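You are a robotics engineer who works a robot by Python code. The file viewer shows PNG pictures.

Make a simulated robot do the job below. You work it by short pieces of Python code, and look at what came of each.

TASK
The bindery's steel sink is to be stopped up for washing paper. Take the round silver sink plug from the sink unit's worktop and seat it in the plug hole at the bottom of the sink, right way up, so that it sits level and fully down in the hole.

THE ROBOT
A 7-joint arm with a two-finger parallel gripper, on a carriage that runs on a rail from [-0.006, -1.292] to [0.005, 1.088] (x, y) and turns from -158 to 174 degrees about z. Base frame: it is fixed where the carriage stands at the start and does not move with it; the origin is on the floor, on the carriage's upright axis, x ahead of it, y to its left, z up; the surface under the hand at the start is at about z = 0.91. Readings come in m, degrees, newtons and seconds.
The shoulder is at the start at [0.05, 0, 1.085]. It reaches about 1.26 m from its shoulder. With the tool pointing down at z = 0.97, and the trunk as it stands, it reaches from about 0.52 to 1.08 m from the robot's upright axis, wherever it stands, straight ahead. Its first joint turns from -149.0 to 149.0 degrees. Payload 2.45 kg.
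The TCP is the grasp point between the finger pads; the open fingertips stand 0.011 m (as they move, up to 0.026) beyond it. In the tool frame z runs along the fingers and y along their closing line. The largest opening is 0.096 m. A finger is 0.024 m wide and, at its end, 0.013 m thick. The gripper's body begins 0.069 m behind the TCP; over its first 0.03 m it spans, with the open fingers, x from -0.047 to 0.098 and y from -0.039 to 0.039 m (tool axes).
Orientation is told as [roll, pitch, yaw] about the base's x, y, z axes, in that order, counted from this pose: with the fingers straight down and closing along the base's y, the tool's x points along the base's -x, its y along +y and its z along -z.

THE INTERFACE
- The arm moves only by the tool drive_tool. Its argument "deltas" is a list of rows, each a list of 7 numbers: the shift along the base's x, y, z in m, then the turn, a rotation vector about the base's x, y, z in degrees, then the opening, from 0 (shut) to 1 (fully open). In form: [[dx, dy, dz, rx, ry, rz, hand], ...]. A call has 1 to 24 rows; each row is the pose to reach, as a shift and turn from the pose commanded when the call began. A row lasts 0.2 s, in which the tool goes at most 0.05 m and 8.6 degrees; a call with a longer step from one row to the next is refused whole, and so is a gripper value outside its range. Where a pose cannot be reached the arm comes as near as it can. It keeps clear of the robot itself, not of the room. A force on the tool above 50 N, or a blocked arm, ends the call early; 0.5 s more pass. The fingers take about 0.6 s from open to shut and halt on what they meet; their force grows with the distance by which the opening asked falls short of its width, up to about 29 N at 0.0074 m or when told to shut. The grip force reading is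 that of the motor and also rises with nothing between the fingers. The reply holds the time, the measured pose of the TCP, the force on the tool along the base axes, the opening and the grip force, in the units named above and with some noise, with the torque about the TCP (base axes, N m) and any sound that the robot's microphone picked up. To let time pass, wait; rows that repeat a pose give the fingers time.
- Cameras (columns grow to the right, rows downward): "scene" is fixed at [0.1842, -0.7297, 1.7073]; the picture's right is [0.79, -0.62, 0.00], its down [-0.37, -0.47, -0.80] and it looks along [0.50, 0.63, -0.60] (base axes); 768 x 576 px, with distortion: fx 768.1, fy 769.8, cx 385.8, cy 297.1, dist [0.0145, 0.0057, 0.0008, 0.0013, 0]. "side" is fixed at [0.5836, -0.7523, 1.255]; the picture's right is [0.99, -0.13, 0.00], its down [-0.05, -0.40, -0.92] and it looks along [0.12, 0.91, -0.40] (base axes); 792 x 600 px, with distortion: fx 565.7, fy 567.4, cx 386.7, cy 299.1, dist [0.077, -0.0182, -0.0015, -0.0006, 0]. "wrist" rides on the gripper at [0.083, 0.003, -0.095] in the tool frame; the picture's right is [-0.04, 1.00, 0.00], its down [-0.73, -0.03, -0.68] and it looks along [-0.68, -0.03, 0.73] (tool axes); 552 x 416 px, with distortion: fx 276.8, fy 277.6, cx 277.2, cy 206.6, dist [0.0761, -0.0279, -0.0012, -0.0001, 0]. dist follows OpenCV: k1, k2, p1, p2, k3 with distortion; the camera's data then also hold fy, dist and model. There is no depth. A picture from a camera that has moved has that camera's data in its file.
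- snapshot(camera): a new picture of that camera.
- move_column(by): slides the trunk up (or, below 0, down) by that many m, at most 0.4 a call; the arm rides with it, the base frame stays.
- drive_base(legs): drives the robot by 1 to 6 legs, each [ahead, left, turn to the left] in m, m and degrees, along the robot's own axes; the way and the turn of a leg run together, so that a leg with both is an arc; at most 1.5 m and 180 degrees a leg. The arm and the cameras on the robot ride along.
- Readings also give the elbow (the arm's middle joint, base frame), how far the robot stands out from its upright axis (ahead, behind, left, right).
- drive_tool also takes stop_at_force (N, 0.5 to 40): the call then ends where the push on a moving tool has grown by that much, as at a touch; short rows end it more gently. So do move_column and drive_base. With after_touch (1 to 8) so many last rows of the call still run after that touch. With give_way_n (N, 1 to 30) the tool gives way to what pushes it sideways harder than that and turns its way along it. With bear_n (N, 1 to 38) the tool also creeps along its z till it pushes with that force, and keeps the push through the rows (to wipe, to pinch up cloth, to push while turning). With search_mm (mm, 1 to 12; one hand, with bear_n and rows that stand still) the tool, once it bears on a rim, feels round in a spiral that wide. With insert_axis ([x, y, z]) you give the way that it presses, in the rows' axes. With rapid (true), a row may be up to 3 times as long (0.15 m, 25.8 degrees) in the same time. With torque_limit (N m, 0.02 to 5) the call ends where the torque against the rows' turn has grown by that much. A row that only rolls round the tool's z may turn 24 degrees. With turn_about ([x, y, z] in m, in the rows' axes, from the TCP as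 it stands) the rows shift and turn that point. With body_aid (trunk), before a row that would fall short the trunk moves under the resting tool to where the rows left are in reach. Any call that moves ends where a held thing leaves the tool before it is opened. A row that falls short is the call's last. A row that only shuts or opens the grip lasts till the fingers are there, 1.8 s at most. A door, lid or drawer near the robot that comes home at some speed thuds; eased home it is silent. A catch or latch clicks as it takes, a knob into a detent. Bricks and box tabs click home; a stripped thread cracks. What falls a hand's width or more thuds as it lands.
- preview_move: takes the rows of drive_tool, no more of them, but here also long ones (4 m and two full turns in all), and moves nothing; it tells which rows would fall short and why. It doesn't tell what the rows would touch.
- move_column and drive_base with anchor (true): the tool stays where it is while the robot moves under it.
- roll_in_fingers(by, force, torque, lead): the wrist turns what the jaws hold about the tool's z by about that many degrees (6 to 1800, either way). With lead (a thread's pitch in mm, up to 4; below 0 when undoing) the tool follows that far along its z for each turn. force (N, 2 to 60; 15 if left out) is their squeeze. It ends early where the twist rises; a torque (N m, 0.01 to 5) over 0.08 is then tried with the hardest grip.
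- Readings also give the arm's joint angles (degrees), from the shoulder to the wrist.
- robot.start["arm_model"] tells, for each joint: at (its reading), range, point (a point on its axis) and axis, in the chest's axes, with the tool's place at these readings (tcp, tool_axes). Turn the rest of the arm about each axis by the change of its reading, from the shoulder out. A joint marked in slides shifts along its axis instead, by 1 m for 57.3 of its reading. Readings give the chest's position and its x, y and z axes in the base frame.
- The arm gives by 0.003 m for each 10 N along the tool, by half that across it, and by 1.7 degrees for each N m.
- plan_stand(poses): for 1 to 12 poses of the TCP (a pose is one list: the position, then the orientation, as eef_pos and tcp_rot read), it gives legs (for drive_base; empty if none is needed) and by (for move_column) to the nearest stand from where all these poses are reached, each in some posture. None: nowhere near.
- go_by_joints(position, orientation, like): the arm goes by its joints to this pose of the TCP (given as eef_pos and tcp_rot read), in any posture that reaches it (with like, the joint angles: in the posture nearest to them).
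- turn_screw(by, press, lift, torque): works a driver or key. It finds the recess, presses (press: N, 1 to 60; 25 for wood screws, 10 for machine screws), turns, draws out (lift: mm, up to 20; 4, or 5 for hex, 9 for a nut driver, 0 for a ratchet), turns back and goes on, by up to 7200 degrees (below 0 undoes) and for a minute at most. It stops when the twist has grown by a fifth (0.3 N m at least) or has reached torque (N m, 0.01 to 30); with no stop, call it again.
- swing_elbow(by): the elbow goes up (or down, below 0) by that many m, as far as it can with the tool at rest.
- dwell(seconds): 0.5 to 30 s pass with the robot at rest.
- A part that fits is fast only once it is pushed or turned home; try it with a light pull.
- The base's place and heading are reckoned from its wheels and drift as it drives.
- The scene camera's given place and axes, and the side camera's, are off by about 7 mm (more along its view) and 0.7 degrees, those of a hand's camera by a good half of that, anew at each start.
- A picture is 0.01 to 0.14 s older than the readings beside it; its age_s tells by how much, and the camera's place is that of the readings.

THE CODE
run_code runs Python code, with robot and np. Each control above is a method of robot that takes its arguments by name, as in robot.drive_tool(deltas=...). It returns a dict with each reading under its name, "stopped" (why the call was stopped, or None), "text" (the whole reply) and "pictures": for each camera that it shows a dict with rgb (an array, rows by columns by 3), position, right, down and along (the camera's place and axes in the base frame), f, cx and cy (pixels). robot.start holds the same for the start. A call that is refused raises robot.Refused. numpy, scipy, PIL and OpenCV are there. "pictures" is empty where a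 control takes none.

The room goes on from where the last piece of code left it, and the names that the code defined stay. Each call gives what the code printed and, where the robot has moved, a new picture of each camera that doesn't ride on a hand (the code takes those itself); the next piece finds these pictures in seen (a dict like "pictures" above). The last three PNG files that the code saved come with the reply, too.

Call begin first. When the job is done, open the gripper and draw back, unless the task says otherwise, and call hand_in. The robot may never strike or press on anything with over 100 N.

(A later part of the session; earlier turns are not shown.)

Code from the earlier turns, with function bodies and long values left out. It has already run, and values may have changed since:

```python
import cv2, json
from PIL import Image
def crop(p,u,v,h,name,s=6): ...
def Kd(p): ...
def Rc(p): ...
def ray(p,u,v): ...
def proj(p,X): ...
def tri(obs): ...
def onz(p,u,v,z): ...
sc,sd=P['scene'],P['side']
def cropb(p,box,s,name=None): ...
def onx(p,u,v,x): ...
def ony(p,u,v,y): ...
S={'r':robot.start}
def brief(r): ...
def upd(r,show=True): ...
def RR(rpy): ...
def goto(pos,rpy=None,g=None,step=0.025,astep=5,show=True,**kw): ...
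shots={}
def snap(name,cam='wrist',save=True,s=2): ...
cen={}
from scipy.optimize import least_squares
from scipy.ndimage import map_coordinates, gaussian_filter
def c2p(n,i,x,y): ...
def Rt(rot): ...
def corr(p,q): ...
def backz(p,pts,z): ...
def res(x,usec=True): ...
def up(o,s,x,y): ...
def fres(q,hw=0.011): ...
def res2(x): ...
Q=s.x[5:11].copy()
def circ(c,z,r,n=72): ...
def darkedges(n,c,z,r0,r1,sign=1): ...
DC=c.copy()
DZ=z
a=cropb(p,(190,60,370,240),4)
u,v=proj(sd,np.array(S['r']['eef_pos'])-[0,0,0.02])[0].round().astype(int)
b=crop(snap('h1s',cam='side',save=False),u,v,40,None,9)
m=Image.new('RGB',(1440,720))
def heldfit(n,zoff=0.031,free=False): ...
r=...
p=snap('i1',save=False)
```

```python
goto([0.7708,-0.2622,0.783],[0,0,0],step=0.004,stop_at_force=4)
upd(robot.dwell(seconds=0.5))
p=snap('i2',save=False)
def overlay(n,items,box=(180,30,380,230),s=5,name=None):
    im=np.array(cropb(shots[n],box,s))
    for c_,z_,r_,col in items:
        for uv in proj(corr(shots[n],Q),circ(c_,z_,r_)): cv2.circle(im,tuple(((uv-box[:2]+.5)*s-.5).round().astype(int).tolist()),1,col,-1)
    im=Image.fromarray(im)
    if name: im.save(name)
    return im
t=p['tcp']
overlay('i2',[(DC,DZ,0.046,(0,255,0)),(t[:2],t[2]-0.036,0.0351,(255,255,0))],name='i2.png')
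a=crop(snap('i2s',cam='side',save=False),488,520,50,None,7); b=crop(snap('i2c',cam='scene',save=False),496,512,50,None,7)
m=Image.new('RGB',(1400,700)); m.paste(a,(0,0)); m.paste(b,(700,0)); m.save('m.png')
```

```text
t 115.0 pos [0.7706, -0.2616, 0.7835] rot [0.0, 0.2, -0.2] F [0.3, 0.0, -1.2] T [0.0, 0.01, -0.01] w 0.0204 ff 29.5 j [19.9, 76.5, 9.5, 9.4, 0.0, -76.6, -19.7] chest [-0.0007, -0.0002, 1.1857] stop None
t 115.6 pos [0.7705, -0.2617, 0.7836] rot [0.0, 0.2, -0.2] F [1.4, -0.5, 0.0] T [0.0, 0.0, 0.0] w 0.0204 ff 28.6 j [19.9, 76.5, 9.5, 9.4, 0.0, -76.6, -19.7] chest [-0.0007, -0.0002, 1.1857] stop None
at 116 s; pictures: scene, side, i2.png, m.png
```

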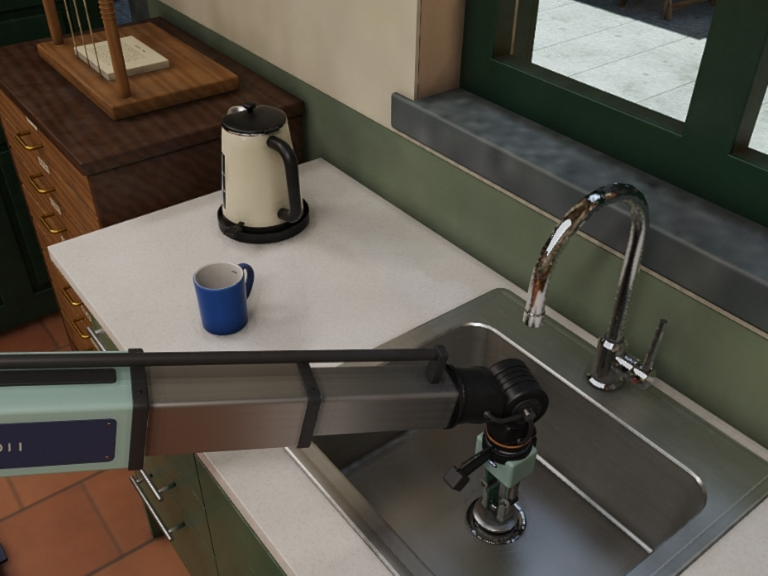

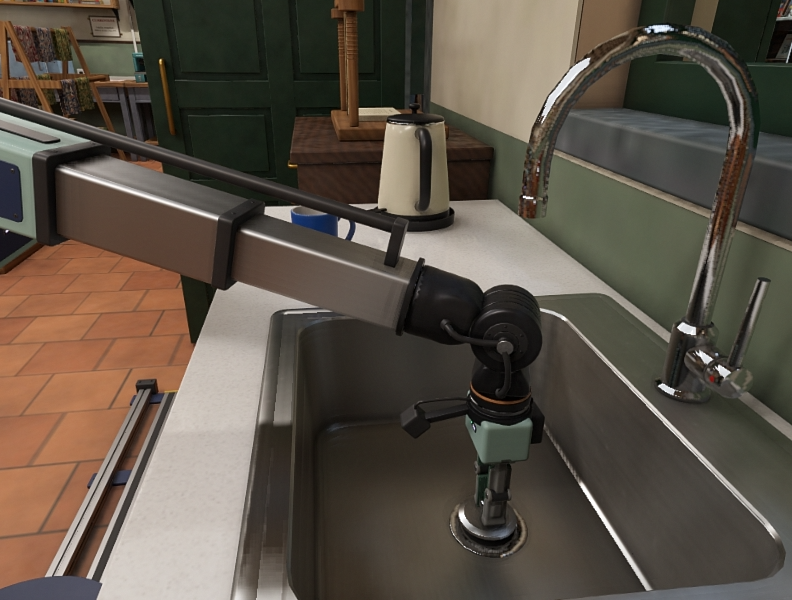

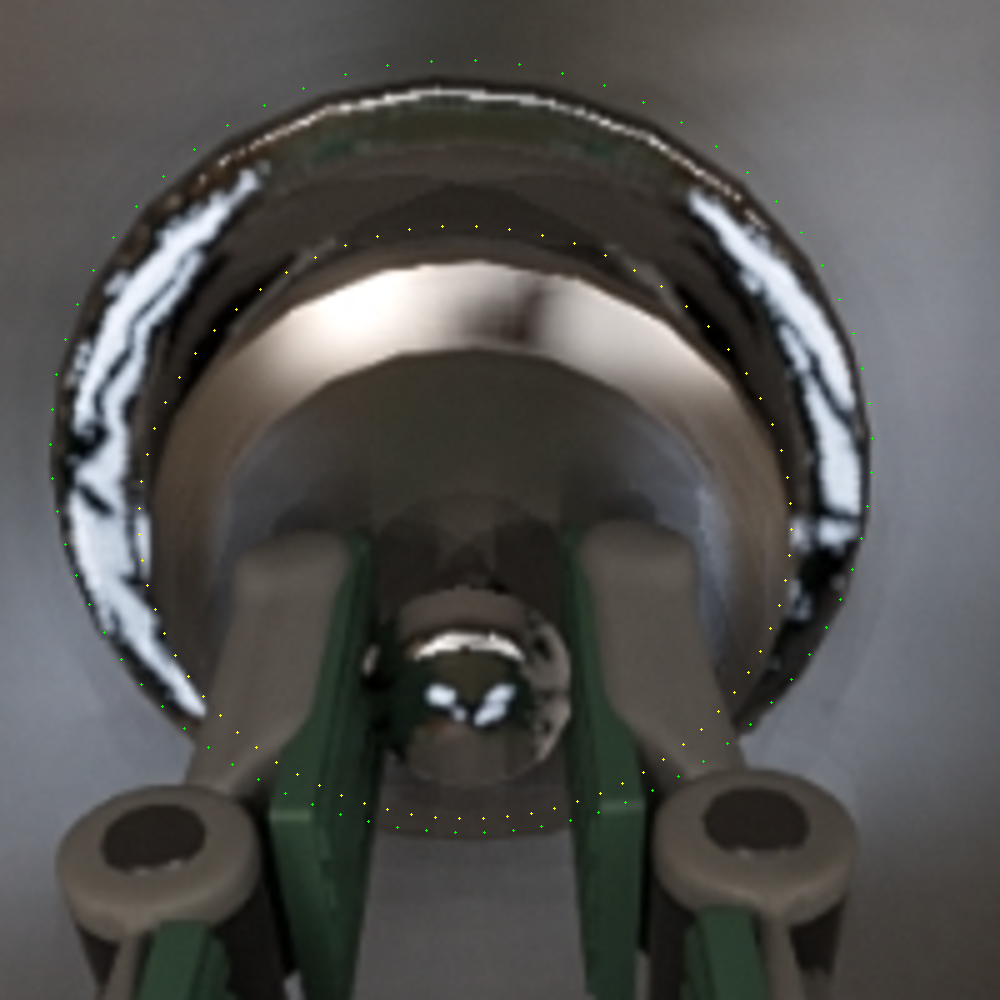

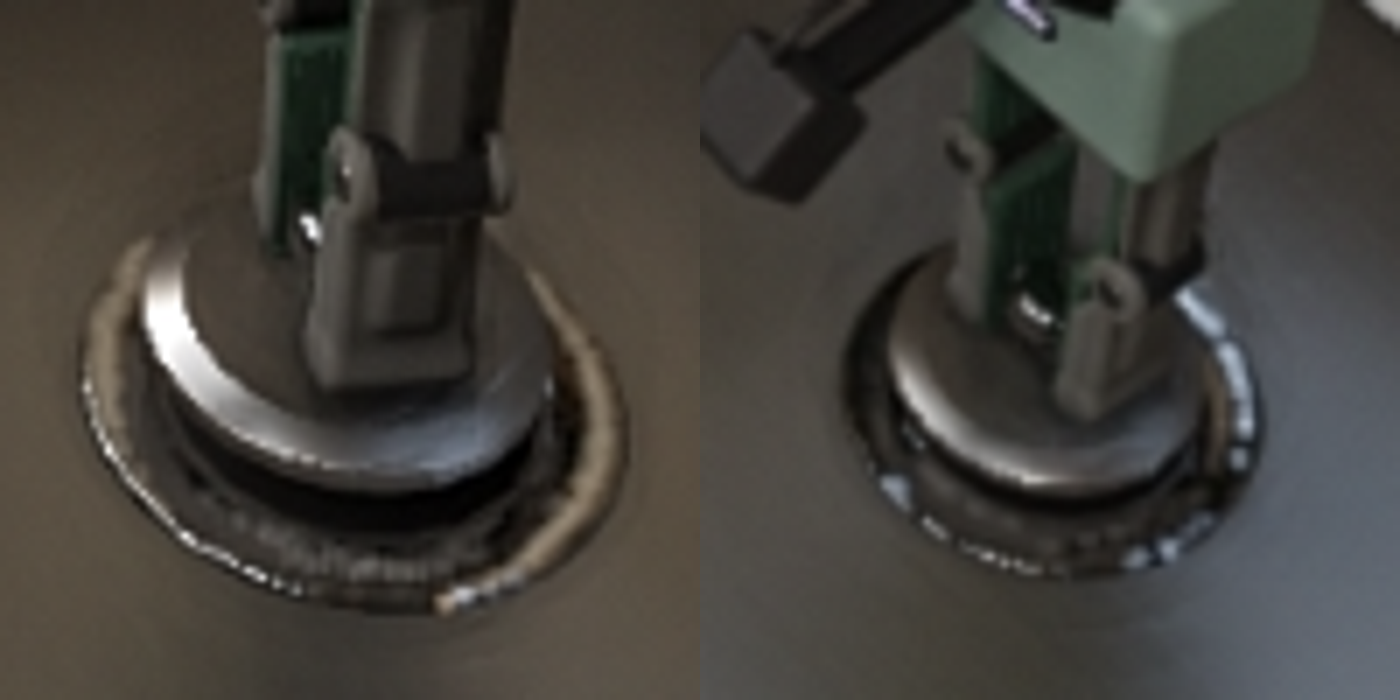

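```python
r=upd(robot.drive_tool(deltas=[[0,-0.0006*min(1,i/3),-0.001*i,0,0,0,0] for i in range(1,23)],stop_at_force=5))
upd(robot.dwell(seconds=0.6))
p=snap('i3',save=False); cropb(p,(170,30,390,250),5,'i3.png')
a=crop(snap('i3s',cam='side',save=False),488,520,50,None,7); b=crop(snap('i3c',cam='scene',save=False),496,512,50,None,7)
m=Image.new('RGB',(1400,700)); m.paste(a,(0,0)); m.paste(b,(700,0)); m.save('m.png')
```

```text
t 119.2 pos [0.7717, -0.2633, 0.7734] rot [0.0, 0.2, -0.2] F [0.3, 0.4, 0.7] T [0.03, -0.03, 0.02] w 0.0204 ff 28.5 j [20.1, 75.7, 9.6, 9.5, 0.0, -75.8, -19.9] chest [-0.0007, -0.0002, 1.1857] stop stopped in row 15: the force on the tool changed by as much as was asked; the commanded pose now lies on the row's line, as far along as the tool got
t 119.8 pos [0.7717, -0.2633, 0.7734] rot [0.0, 0.2, -0.2] F [-0.2, -0.1, -0.4] T [-0.02, 0.03, -0.02] w 0.0204 ff 29.0 j [20.1, 75.7, 9.6, 9.5, 0.0, -75.8, -19.9] chest [-0.0007, -0.0002, 1.1857] stop None
at 120 s; pictures: scene, side, i3.png, m.png
```

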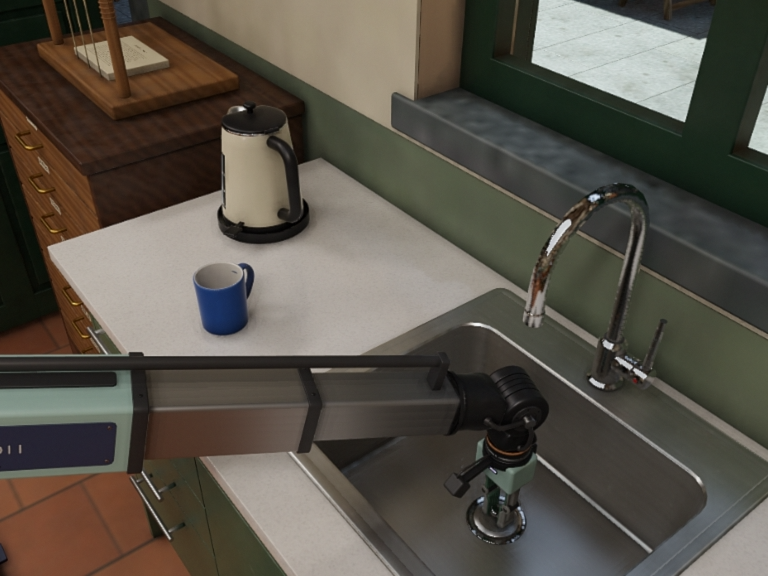

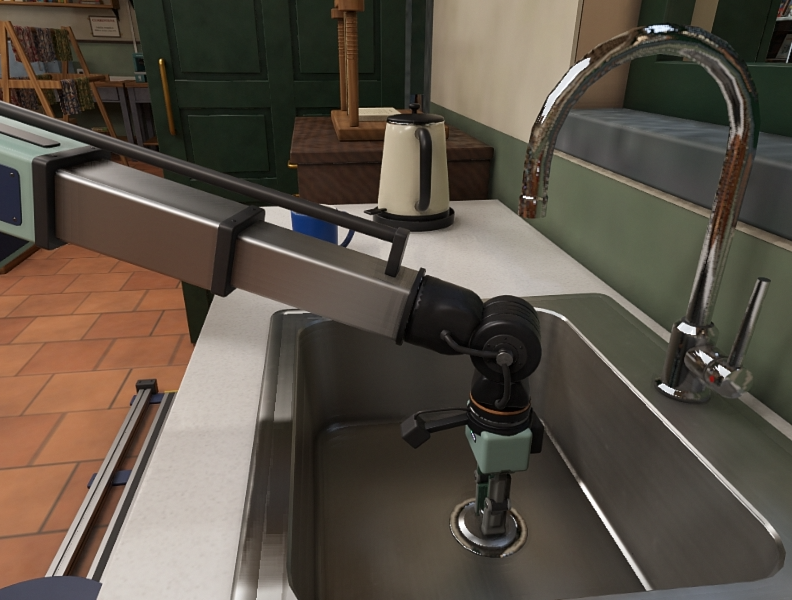

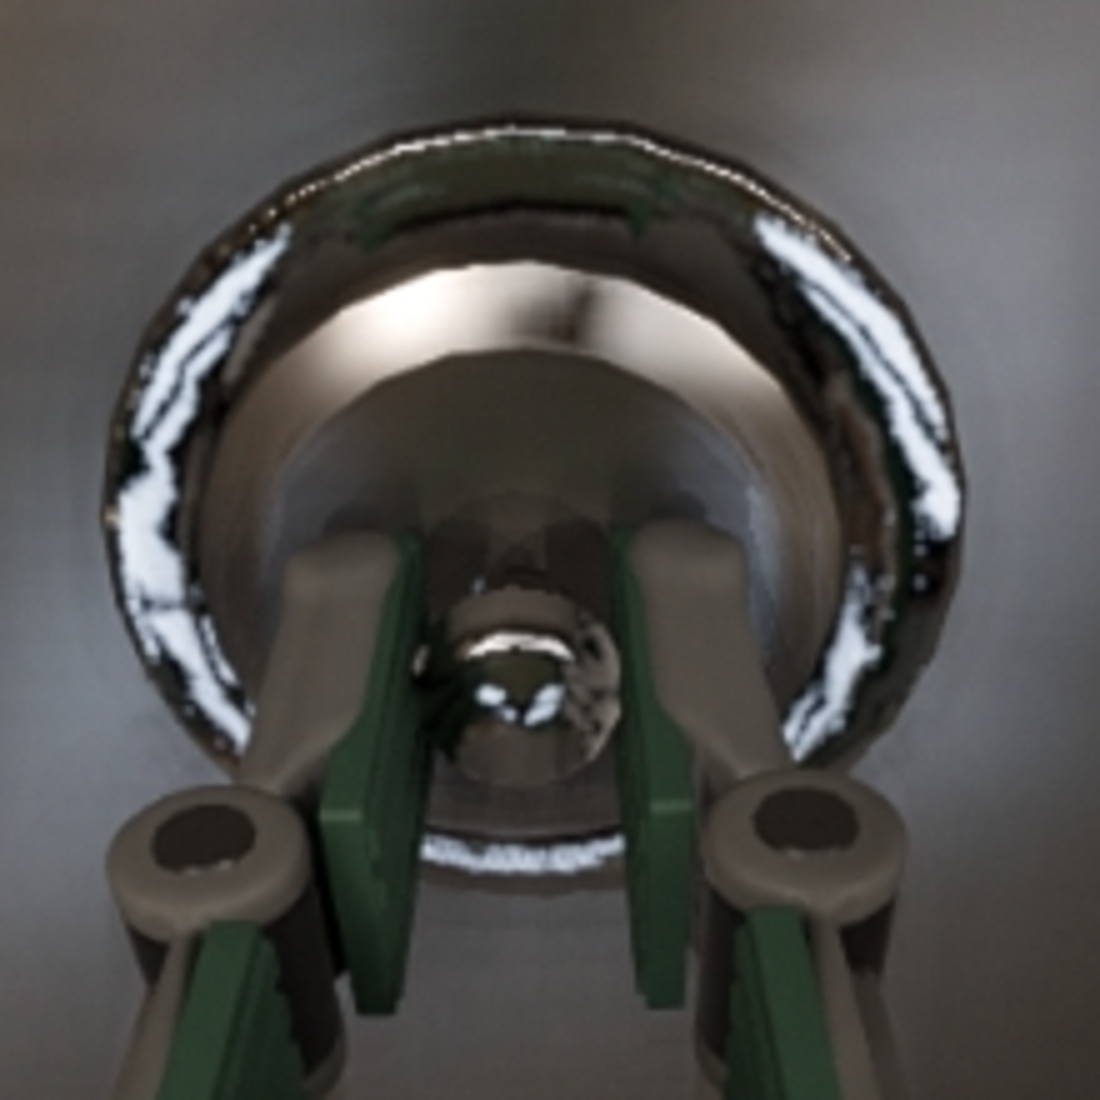

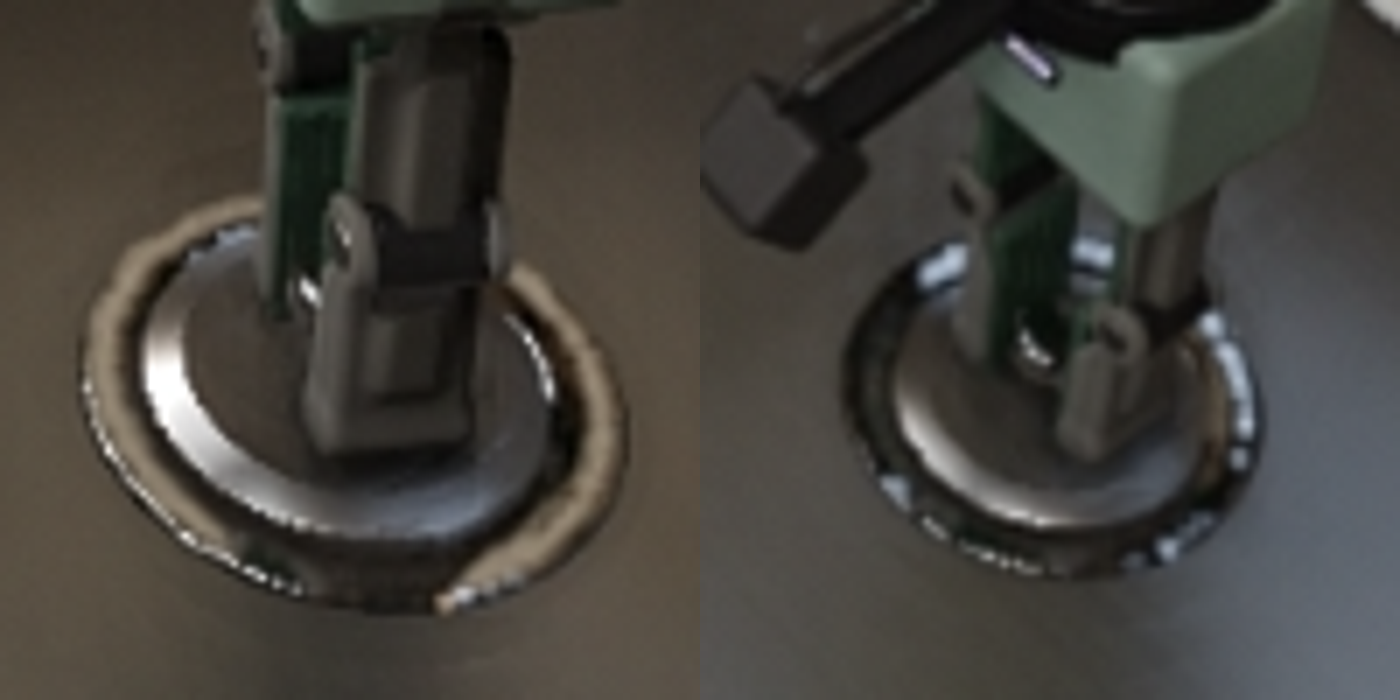

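```python
upd(robot.drive_tool(deltas=[[0,0,0.002,0,0,0,0],[-0.0008,0.0011,0.002,0,0,0,0],[-0.0008,0.0011,0.002,0,0,0,0]]))
r=upd(robot.drive_tool(deltas=[[0,0,0,0,0,0,0]]*14,bear_n=8)); print(r['text'].splitlines()[-3:])
upd(robot.dwell(seconds=0.6))
p=snap('i4',save=False); cropb(p,(170,30,390,250),5,'i4.png')
```

```text
t 120.7 pos [0.7702, -0.2624, 0.7747] rot [0.0, 0.2, -0.2] F [0.3, -0.4, 1.0] T [-0.04, -0.04, 0.0] w 0.0204 ff 29.0 j [20.1, 75.8, 9.6, 9.4, 0.0, -75.9, -19.8] chest [-0.0007, -0.0002, 1.1857] stop None
t 123.7 pos [0.7693, -0.2633, 0.7736] rot [0.0, 0.1, -0.2] F [-0.4, -0.4, 8.5] T [0.01, 0.02, 0.0] w 0.0204 ff 29.0 j [20.1, 75.6, 9.6, 9.4, 0.0, -75.7, -19.9] chest [-0.0012, 0.0, 1.1857] stop None
['stands out: [0.817, 0.267, 1.298, 1.503]', 'chest position: [-0.0012, 0.0, 1.1857]', 'chest axes: [[1.0, 0.0, 0.0005], [0.0, 1.0, -0.0002], [-0.0005, 0.0002, 1.0]]']
t 124.3 pos [0.7693, -0.2633, 0.7736] rot [0.0, 0.1, -0.2] F [-0.7, 0.0, 8.6] T [0.03, 0.06, -0.01] w 0.0204 ff 29.1 j [20.1, 75.6, 9.6, 9.4, 0.0, -75.7, -19.9] chest [-0.0013, 0.0, 1.1857] stop None
at 124 s; pictures: scene, side, i4.png
```

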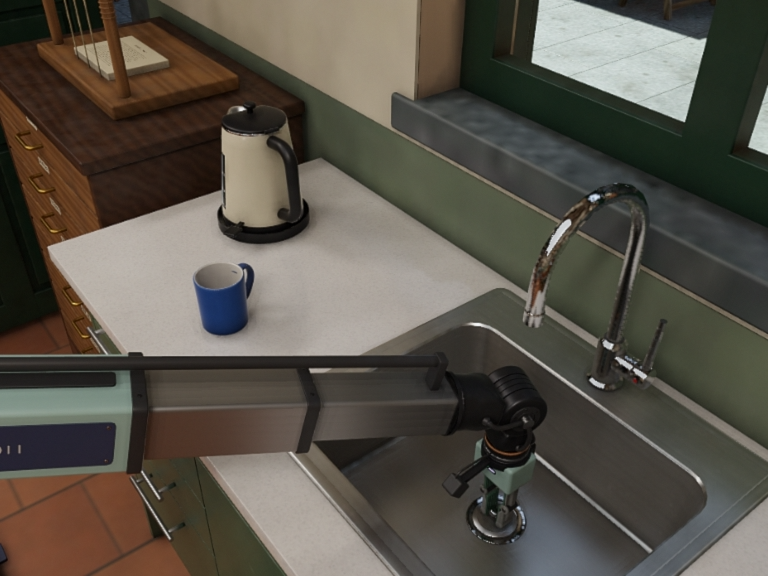

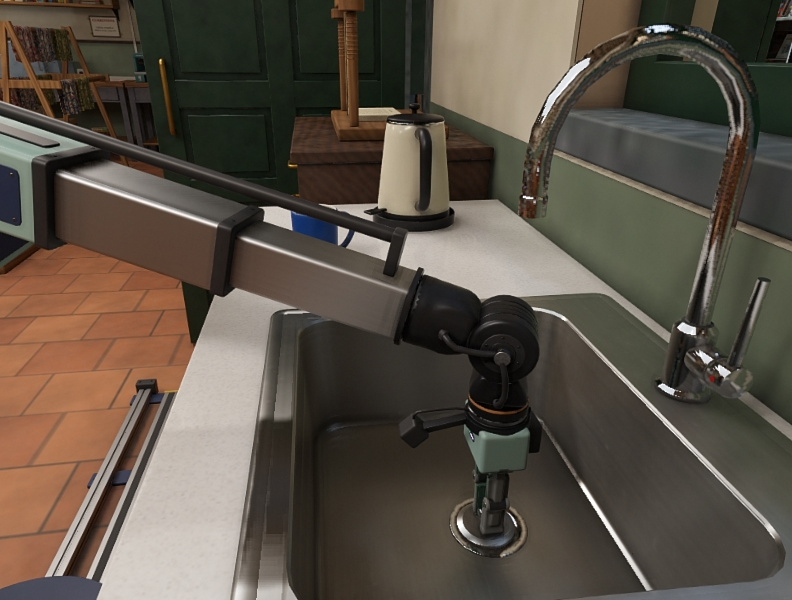

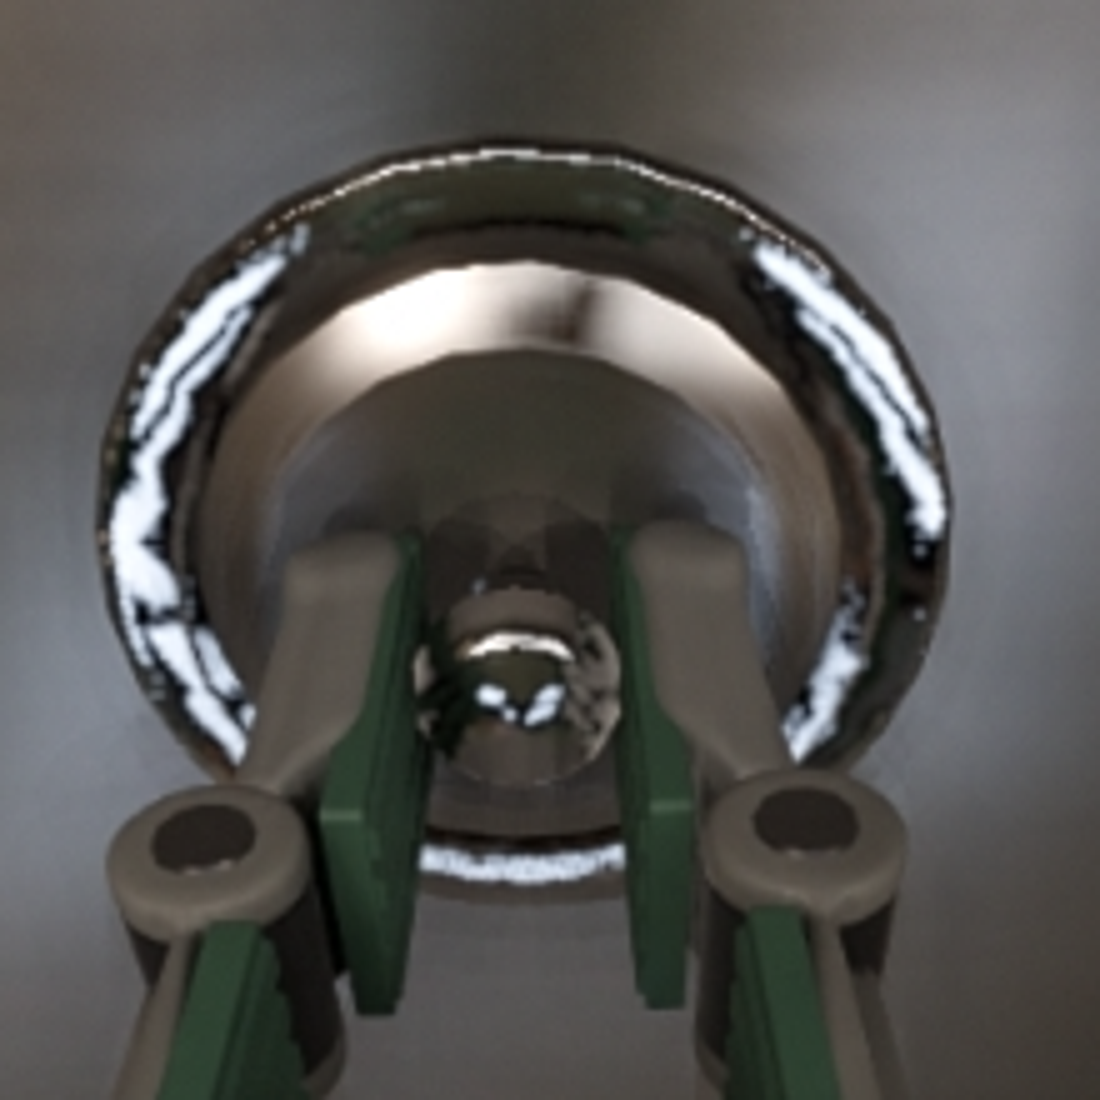

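```python
pc=corr(shots['i4'],Q); o=(170,30)
for nm,pts in dict(ring=[(525,137),(525,905),(97,530),(952,520)],plug=[(520,245),(520,835),(200,540),(840,540)]).items():
    X=backz(pc,[up(o,5,*q) for q in pts],0.7375); print(nm,X[:2,0].mean().round(4),X[2:,1].mean().round(4),(X[1,0]-X[0,0]).round(4))
upd(robot.drive_tool(deltas=[[0,0,0.0015,0,0,0,0],[0,0,0.0015,0,0,0,0]]))
upd(robot.drive_tool(deltas=[[0,0,0,0,0,0,g] for g in (0.2,0.27,0.35,0.45,0.45)])); S['g']=0.45
upd(robot.drive_tool(deltas=[[0,0,0.005*i,0,0,0,0.45] for i in range(1,8)]+[[0,0,0.035,0,0,0,0.45]]))
upd(robot.drive_tool(deltas=[[0,0,0,0,0,0,1]])); S['g']=1
upd(robot.dwell(seconds=0.6))
p=snap('j1',save=False); cropb(p,(185,20,375,210),5,'j1.png')
a=crop(snap('j1s',cam='side',save=False),488,520,50,None,7); b=crop(snap('j1c',cam='scene',save=False),496,512,50,None,7)
m=Image.new('RGB',(1400,700)); m.paste(a,(0,0)); m.paste(b,(700,0)); m.save('m.png')
```

```text
ring 0.7718 -0.2623 0.0917
plug 0.77 -0.2628 0.0707
t 124.8 pos [0.7693, -0.2633, 0.7736] rot [0.0, 0.1, -0.2] F [0.0, -0.4, 4.3] T [-0.01, 0.03, -0.02] w 0.0204 ff 28.6 j [20.1, 75.7, 9.6, 9.4, 0.0, -75.7, -19.9] chest [-0.0011, -0.0001, 1.1857] stop None
t 127.0 pos [0.7704, -0.2627, 0.7716] rot [0.0, 0.2, -0.2] F [0.1, 0.9, 0.2] T [0.03, 0.01, 0.0] w 0.0434 ff 0.0 j [20.1, 75.6, 9.6, 9.4, 0.0, -75.7, -19.9] chest [-0.0007, -0.0002, 1.1857] stop None
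t 128.8 pos [0.7685, -0.2611, 0.8053] rot [0.0, 0.2, -0.2] F [0.0, 0.2, 0.3] T [0.02, 0.0, 0.0] w 0.0434 ff 0.2 j [20.0, 78.0, 9.3, 9.2, 0.0, -78.1, -19.8] chest [-0.0007, -0.0002, 1.1857] stop None
t 129.8 pos [0.7684, -0.2612, 0.8054] rot [0.0, 0.2, -0.2] F [0.0, -0.7, 0.1] T [-0.05, -0.02, -0.01] w 0.0956 ff 0.0 j [20.0, 78.0, 9.3, 9.2, 0.0, -78.1, -19.8] chest [-0.0007, -0.0002, 1.1857] stop None
t 130.4 pos [0.7684, -0.2612, 0.8054] rot [0.0, 0.2, -0.2] F [-0.3, -0.5, 0.3] T [0.01, -0.02, 0.04] w 0.0956 ff 0.1 j [20.0, 78.0, 9.3, 9.2, 0.0, -78.1, -19.8] chest [-0.0007, -0.0002, 1.1857] stop None
at 130 s; pictures: scene, side, j1.png, m.png
```

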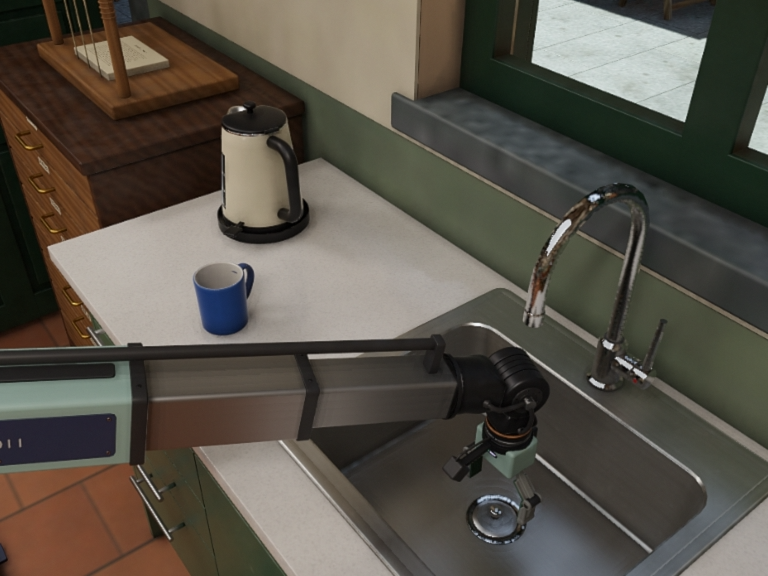

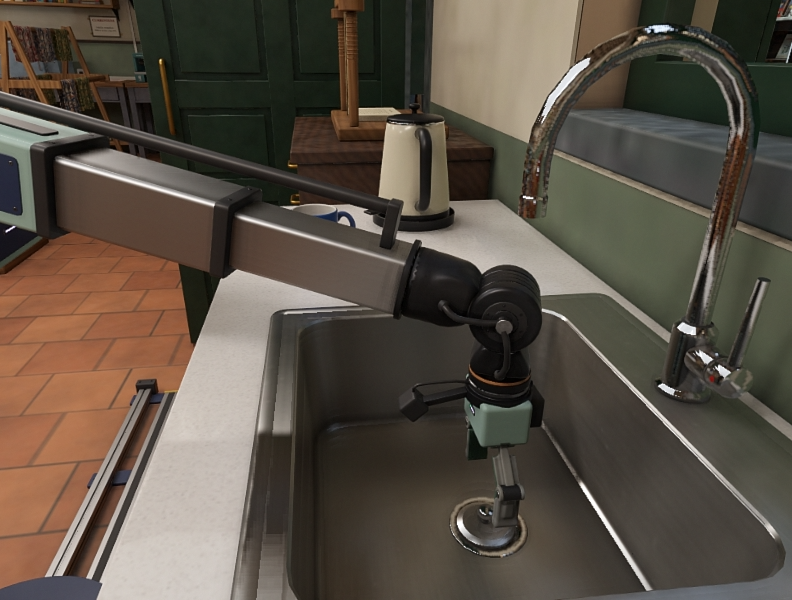

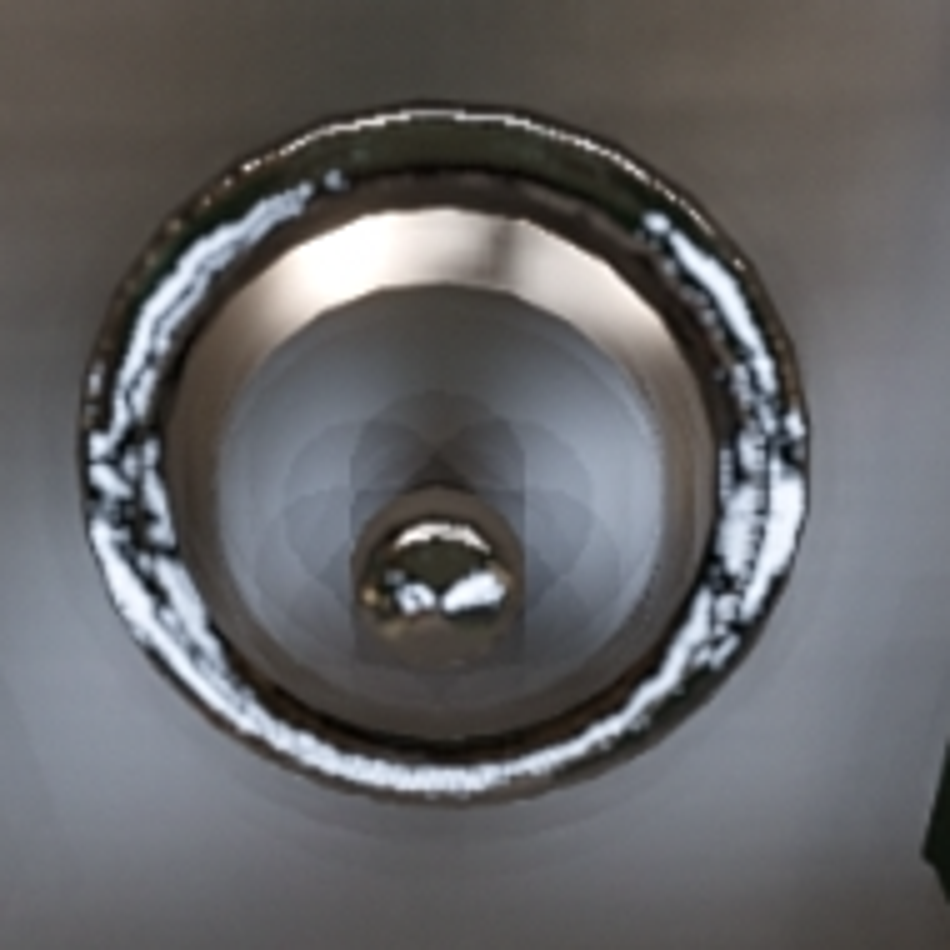

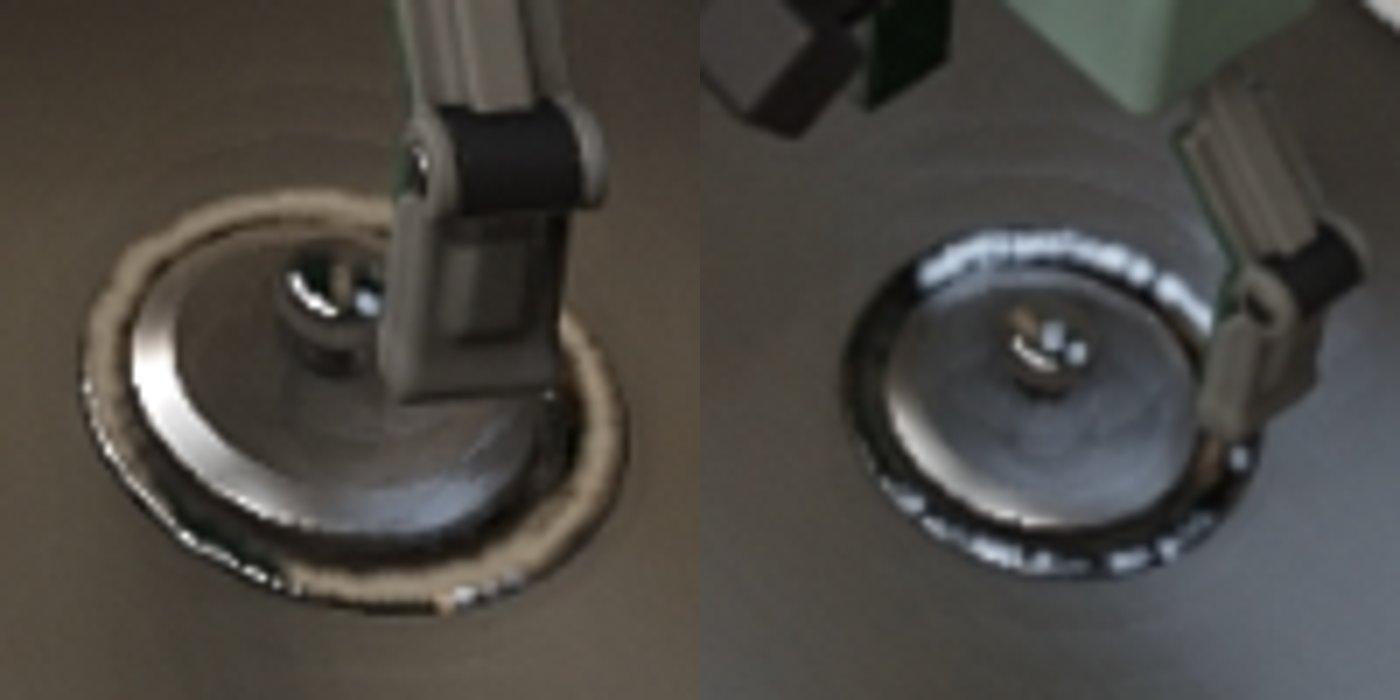

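```python
goto([0.769,-0.26,0.805],[0,0,-80]); upd(robot.dwell(seconds=0.5),False); snap('j2',save=False)
goto([0.769,-0.26,0.805],[0,0,0],show=False)
goto([0.769,-0.26,0.805],[0,0,80]); upd(robot.dwell(seconds=0.5),False); snap('j3',save=False)
goto([0.735,-0.262,0.80],[0,0,0]); upd(robot.dwell(seconds=0.5),False); snap('j4',save=False)
jn=['j1','j2','j3','j4']
m=Image.new('RGB',(1600,1600))
for i,n in enumerate(jn):
    u,v=proj(corr(shots[n],Q),[*DC,DZ])[0].round().astype(int); cen[n]=(u-100,v-110); print(n,cen[n])
    im=np.array(cropb(shots[n],(cen[n][0],cen[n][1],cen[n][0]+200,cen[n][1]+200),4))
    im=(255*(im/255.)**0.65).astype(np.uint8)
    m.paste(Image.fromarray(im),((i%2)*800,(i//2)*800))
m.save('m2.png')
```

```text
t 134.0 pos [0.7714, -0.2604, 0.8065] rot [-0.1, 0.1, -79.9] F [-0.7, 0.7, 0.7] T [0.0, 0.02, 0.02] w 0.0956 ff 0.0 j [19.9, 78.0, 9.4, 9.2, 0.0, -78.1, 59.9] chest [-0.0007, -0.0002, 1.1857] stop None
t 141.9 pos [0.7702, -0.2602, 0.8039] rot [0.1, -0.5, 79.9] F [0.0, 0.2, -0.2] T [0.0, -0.05, 0.0] w 0.0956 ff 0.2 j [20.0, 77.9, 9.3, 9.2, 0.4, -77.9, -99.9] chest [-0.0007, -0.0002, 1.1857] stop None
t 146.0 pos [0.7342, -0.2621, 0.8004] rot [-0.3, 0.3, -0.1] F [0.1, -0.1, 0.7] T [0.01, -0.03, 0.02] w 0.0956 ff 0.0 j [20.9, 77.1, 8.4, 8.3, -0.3, -77.1, -20.7] chest [-0.0007, -0.0002, 1.1857] stop None
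j1 (np.int64(173), np.int64(14))
j2 (np.int64(173), np.int64(12))
j3 (np.int64(172), np.int64(11))
j4 (np.int64(177), np.int64(62))
at 146 s; pictures: scene, side, m2.png
```

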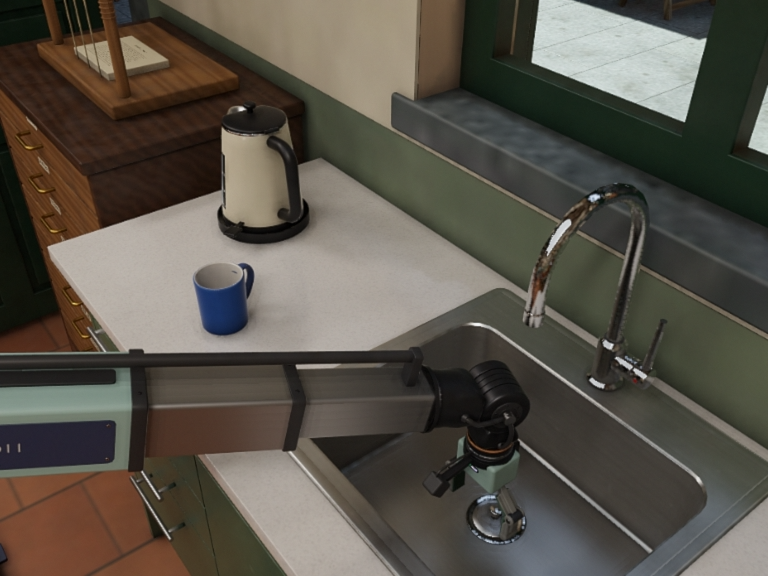

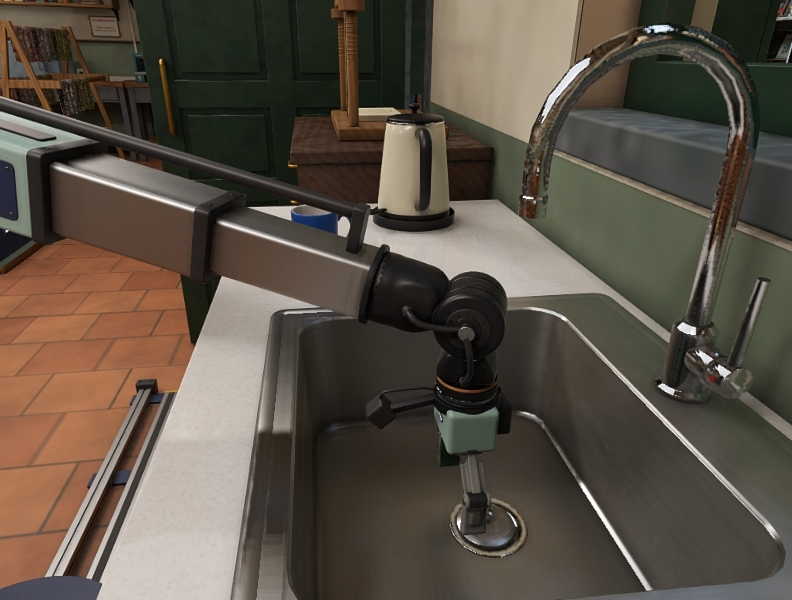

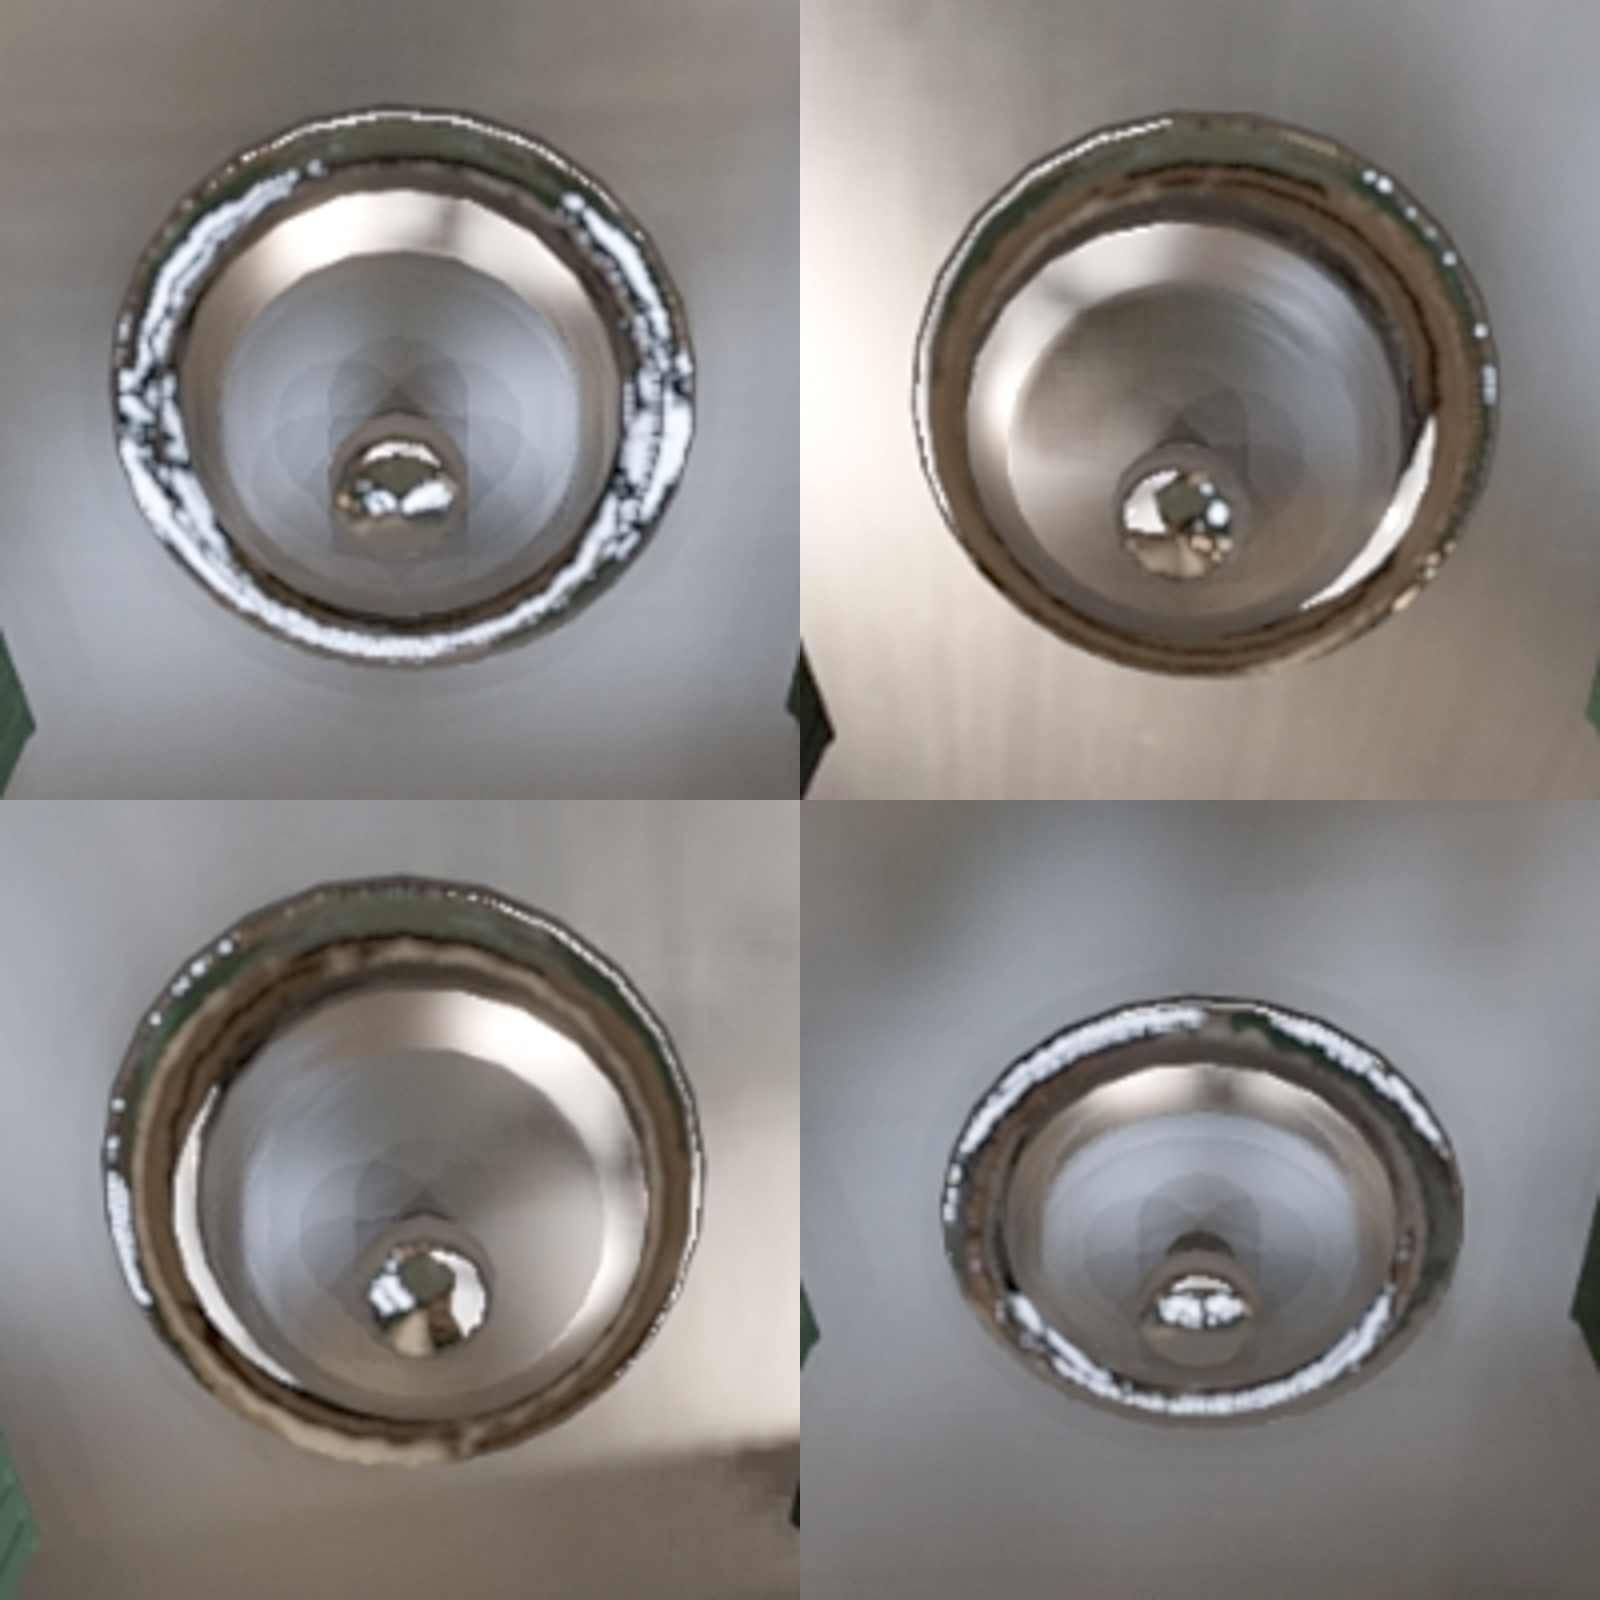

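```python
goto([0.7678,-0.2625,0.803],[0,0,0],step=0.01,g=0.35)
goto([0.7678,-0.2625,0.79],[0,0,0],step=0.003,stop_at_force=4)
r=goto([0.7678,-0.2625,0.7745],[0,0,0],step=0.0015,stop_at_force=3)
upd(robot.dwell(seconds=0.5))
a=cropb(snap('k1',save=False),(170,30,390,250),3)
r=upd(robot.drive_tool(deltas=[[0,0,0,0,0,0,g] for g in (0.27,0.2,0.15,0.05,0,0)])); S['g']=0
upd(robot.dwell(seconds=0.5))
b=cropb(snap('k2',save=False),(170,30,390,250),3)
m=Image.new('RGB',(1320,660)); m.paste(a,(0,0)); m.paste(b,(660,0)); m.save('m.png')
```

```text
t 147.6 pos [0.7657, -0.2626, 0.8024] rot [0.2, -0.1, -0.1] F [0.0, -0.3, 0.6] T [0.0, -0.02, 0.0] w 0.034 ff 0.0 j [20.2, 77.7, 9.3, 9.1, 0.2, -77.7, -20.1] chest [-0.0006, -0.0002, 1.1857] stop None
t 149.1 pos [0.7706, -0.2626, 0.7898] rot [-0.2, 0.1, -0.1] F [-0.5, 0.0, 0.7] T [0.0, 0.02, 0.02] w 0.034 ff 0.0 j [20.0, 76.8, 9.4, 9.3, -0.3, -76.9, -19.8] chest [-0.0007, -0.0002, 1.1857] stop None
t 151.7 pos [0.7688, -0.2621, 0.7752] rot [0.2, -0.2, 0.0] F [-0.2, 0.2, 0.2] T [-0.02, -0.03, 0.02] w 0.034 ff 0.1 j [20.2, 75.8, 9.4, 9.3, 0.2, -75.7, -20.1] chest [-0.0007, -0.0002, 1.1857] stop None
t 152.2 pos [0.7688, -0.2621, 0.7751] rot [0.1, -0.2, 0.0] F [-0.3, -0.5, 0.0] T [0.01, 0.0, -0.01] w 0.034 ff 0.1 j [20.2, 75.8, 9.4, 9.3, 0.2, -75.7, -20.1] chest [-0.0007, -0.0002, 1.1857] stop None
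t 154.2 pos [0.7687, -0.2622, 0.7752] rot [0.1, -0.2, 0.0] F [0.0, -0.3, 1.1] T [-0.03, -0.01, 0.02] w 0.0204 ff 28.5 j [20.2, 75.8, 9.4, 9.3, 0.2, -75.7, -20.1] chest [-0.0007, -0.0002, 1.1857] stop None
t 154.7 pos [0.7687, -0.2622, 0.7752] rot [0.1, -0.2, 0.0] F [0.4, 0.3, -0.5] T [0.02, -0.03, 0.0] w 0.0204 ff 29.1 j [20.2, 75.8, 9.4, 9.3, 0.2, -75.7, -20.1] chest [-0.0007, -0.0002, 1.1857] stop None
at 155 s; pictures: scene, side, m.png
```

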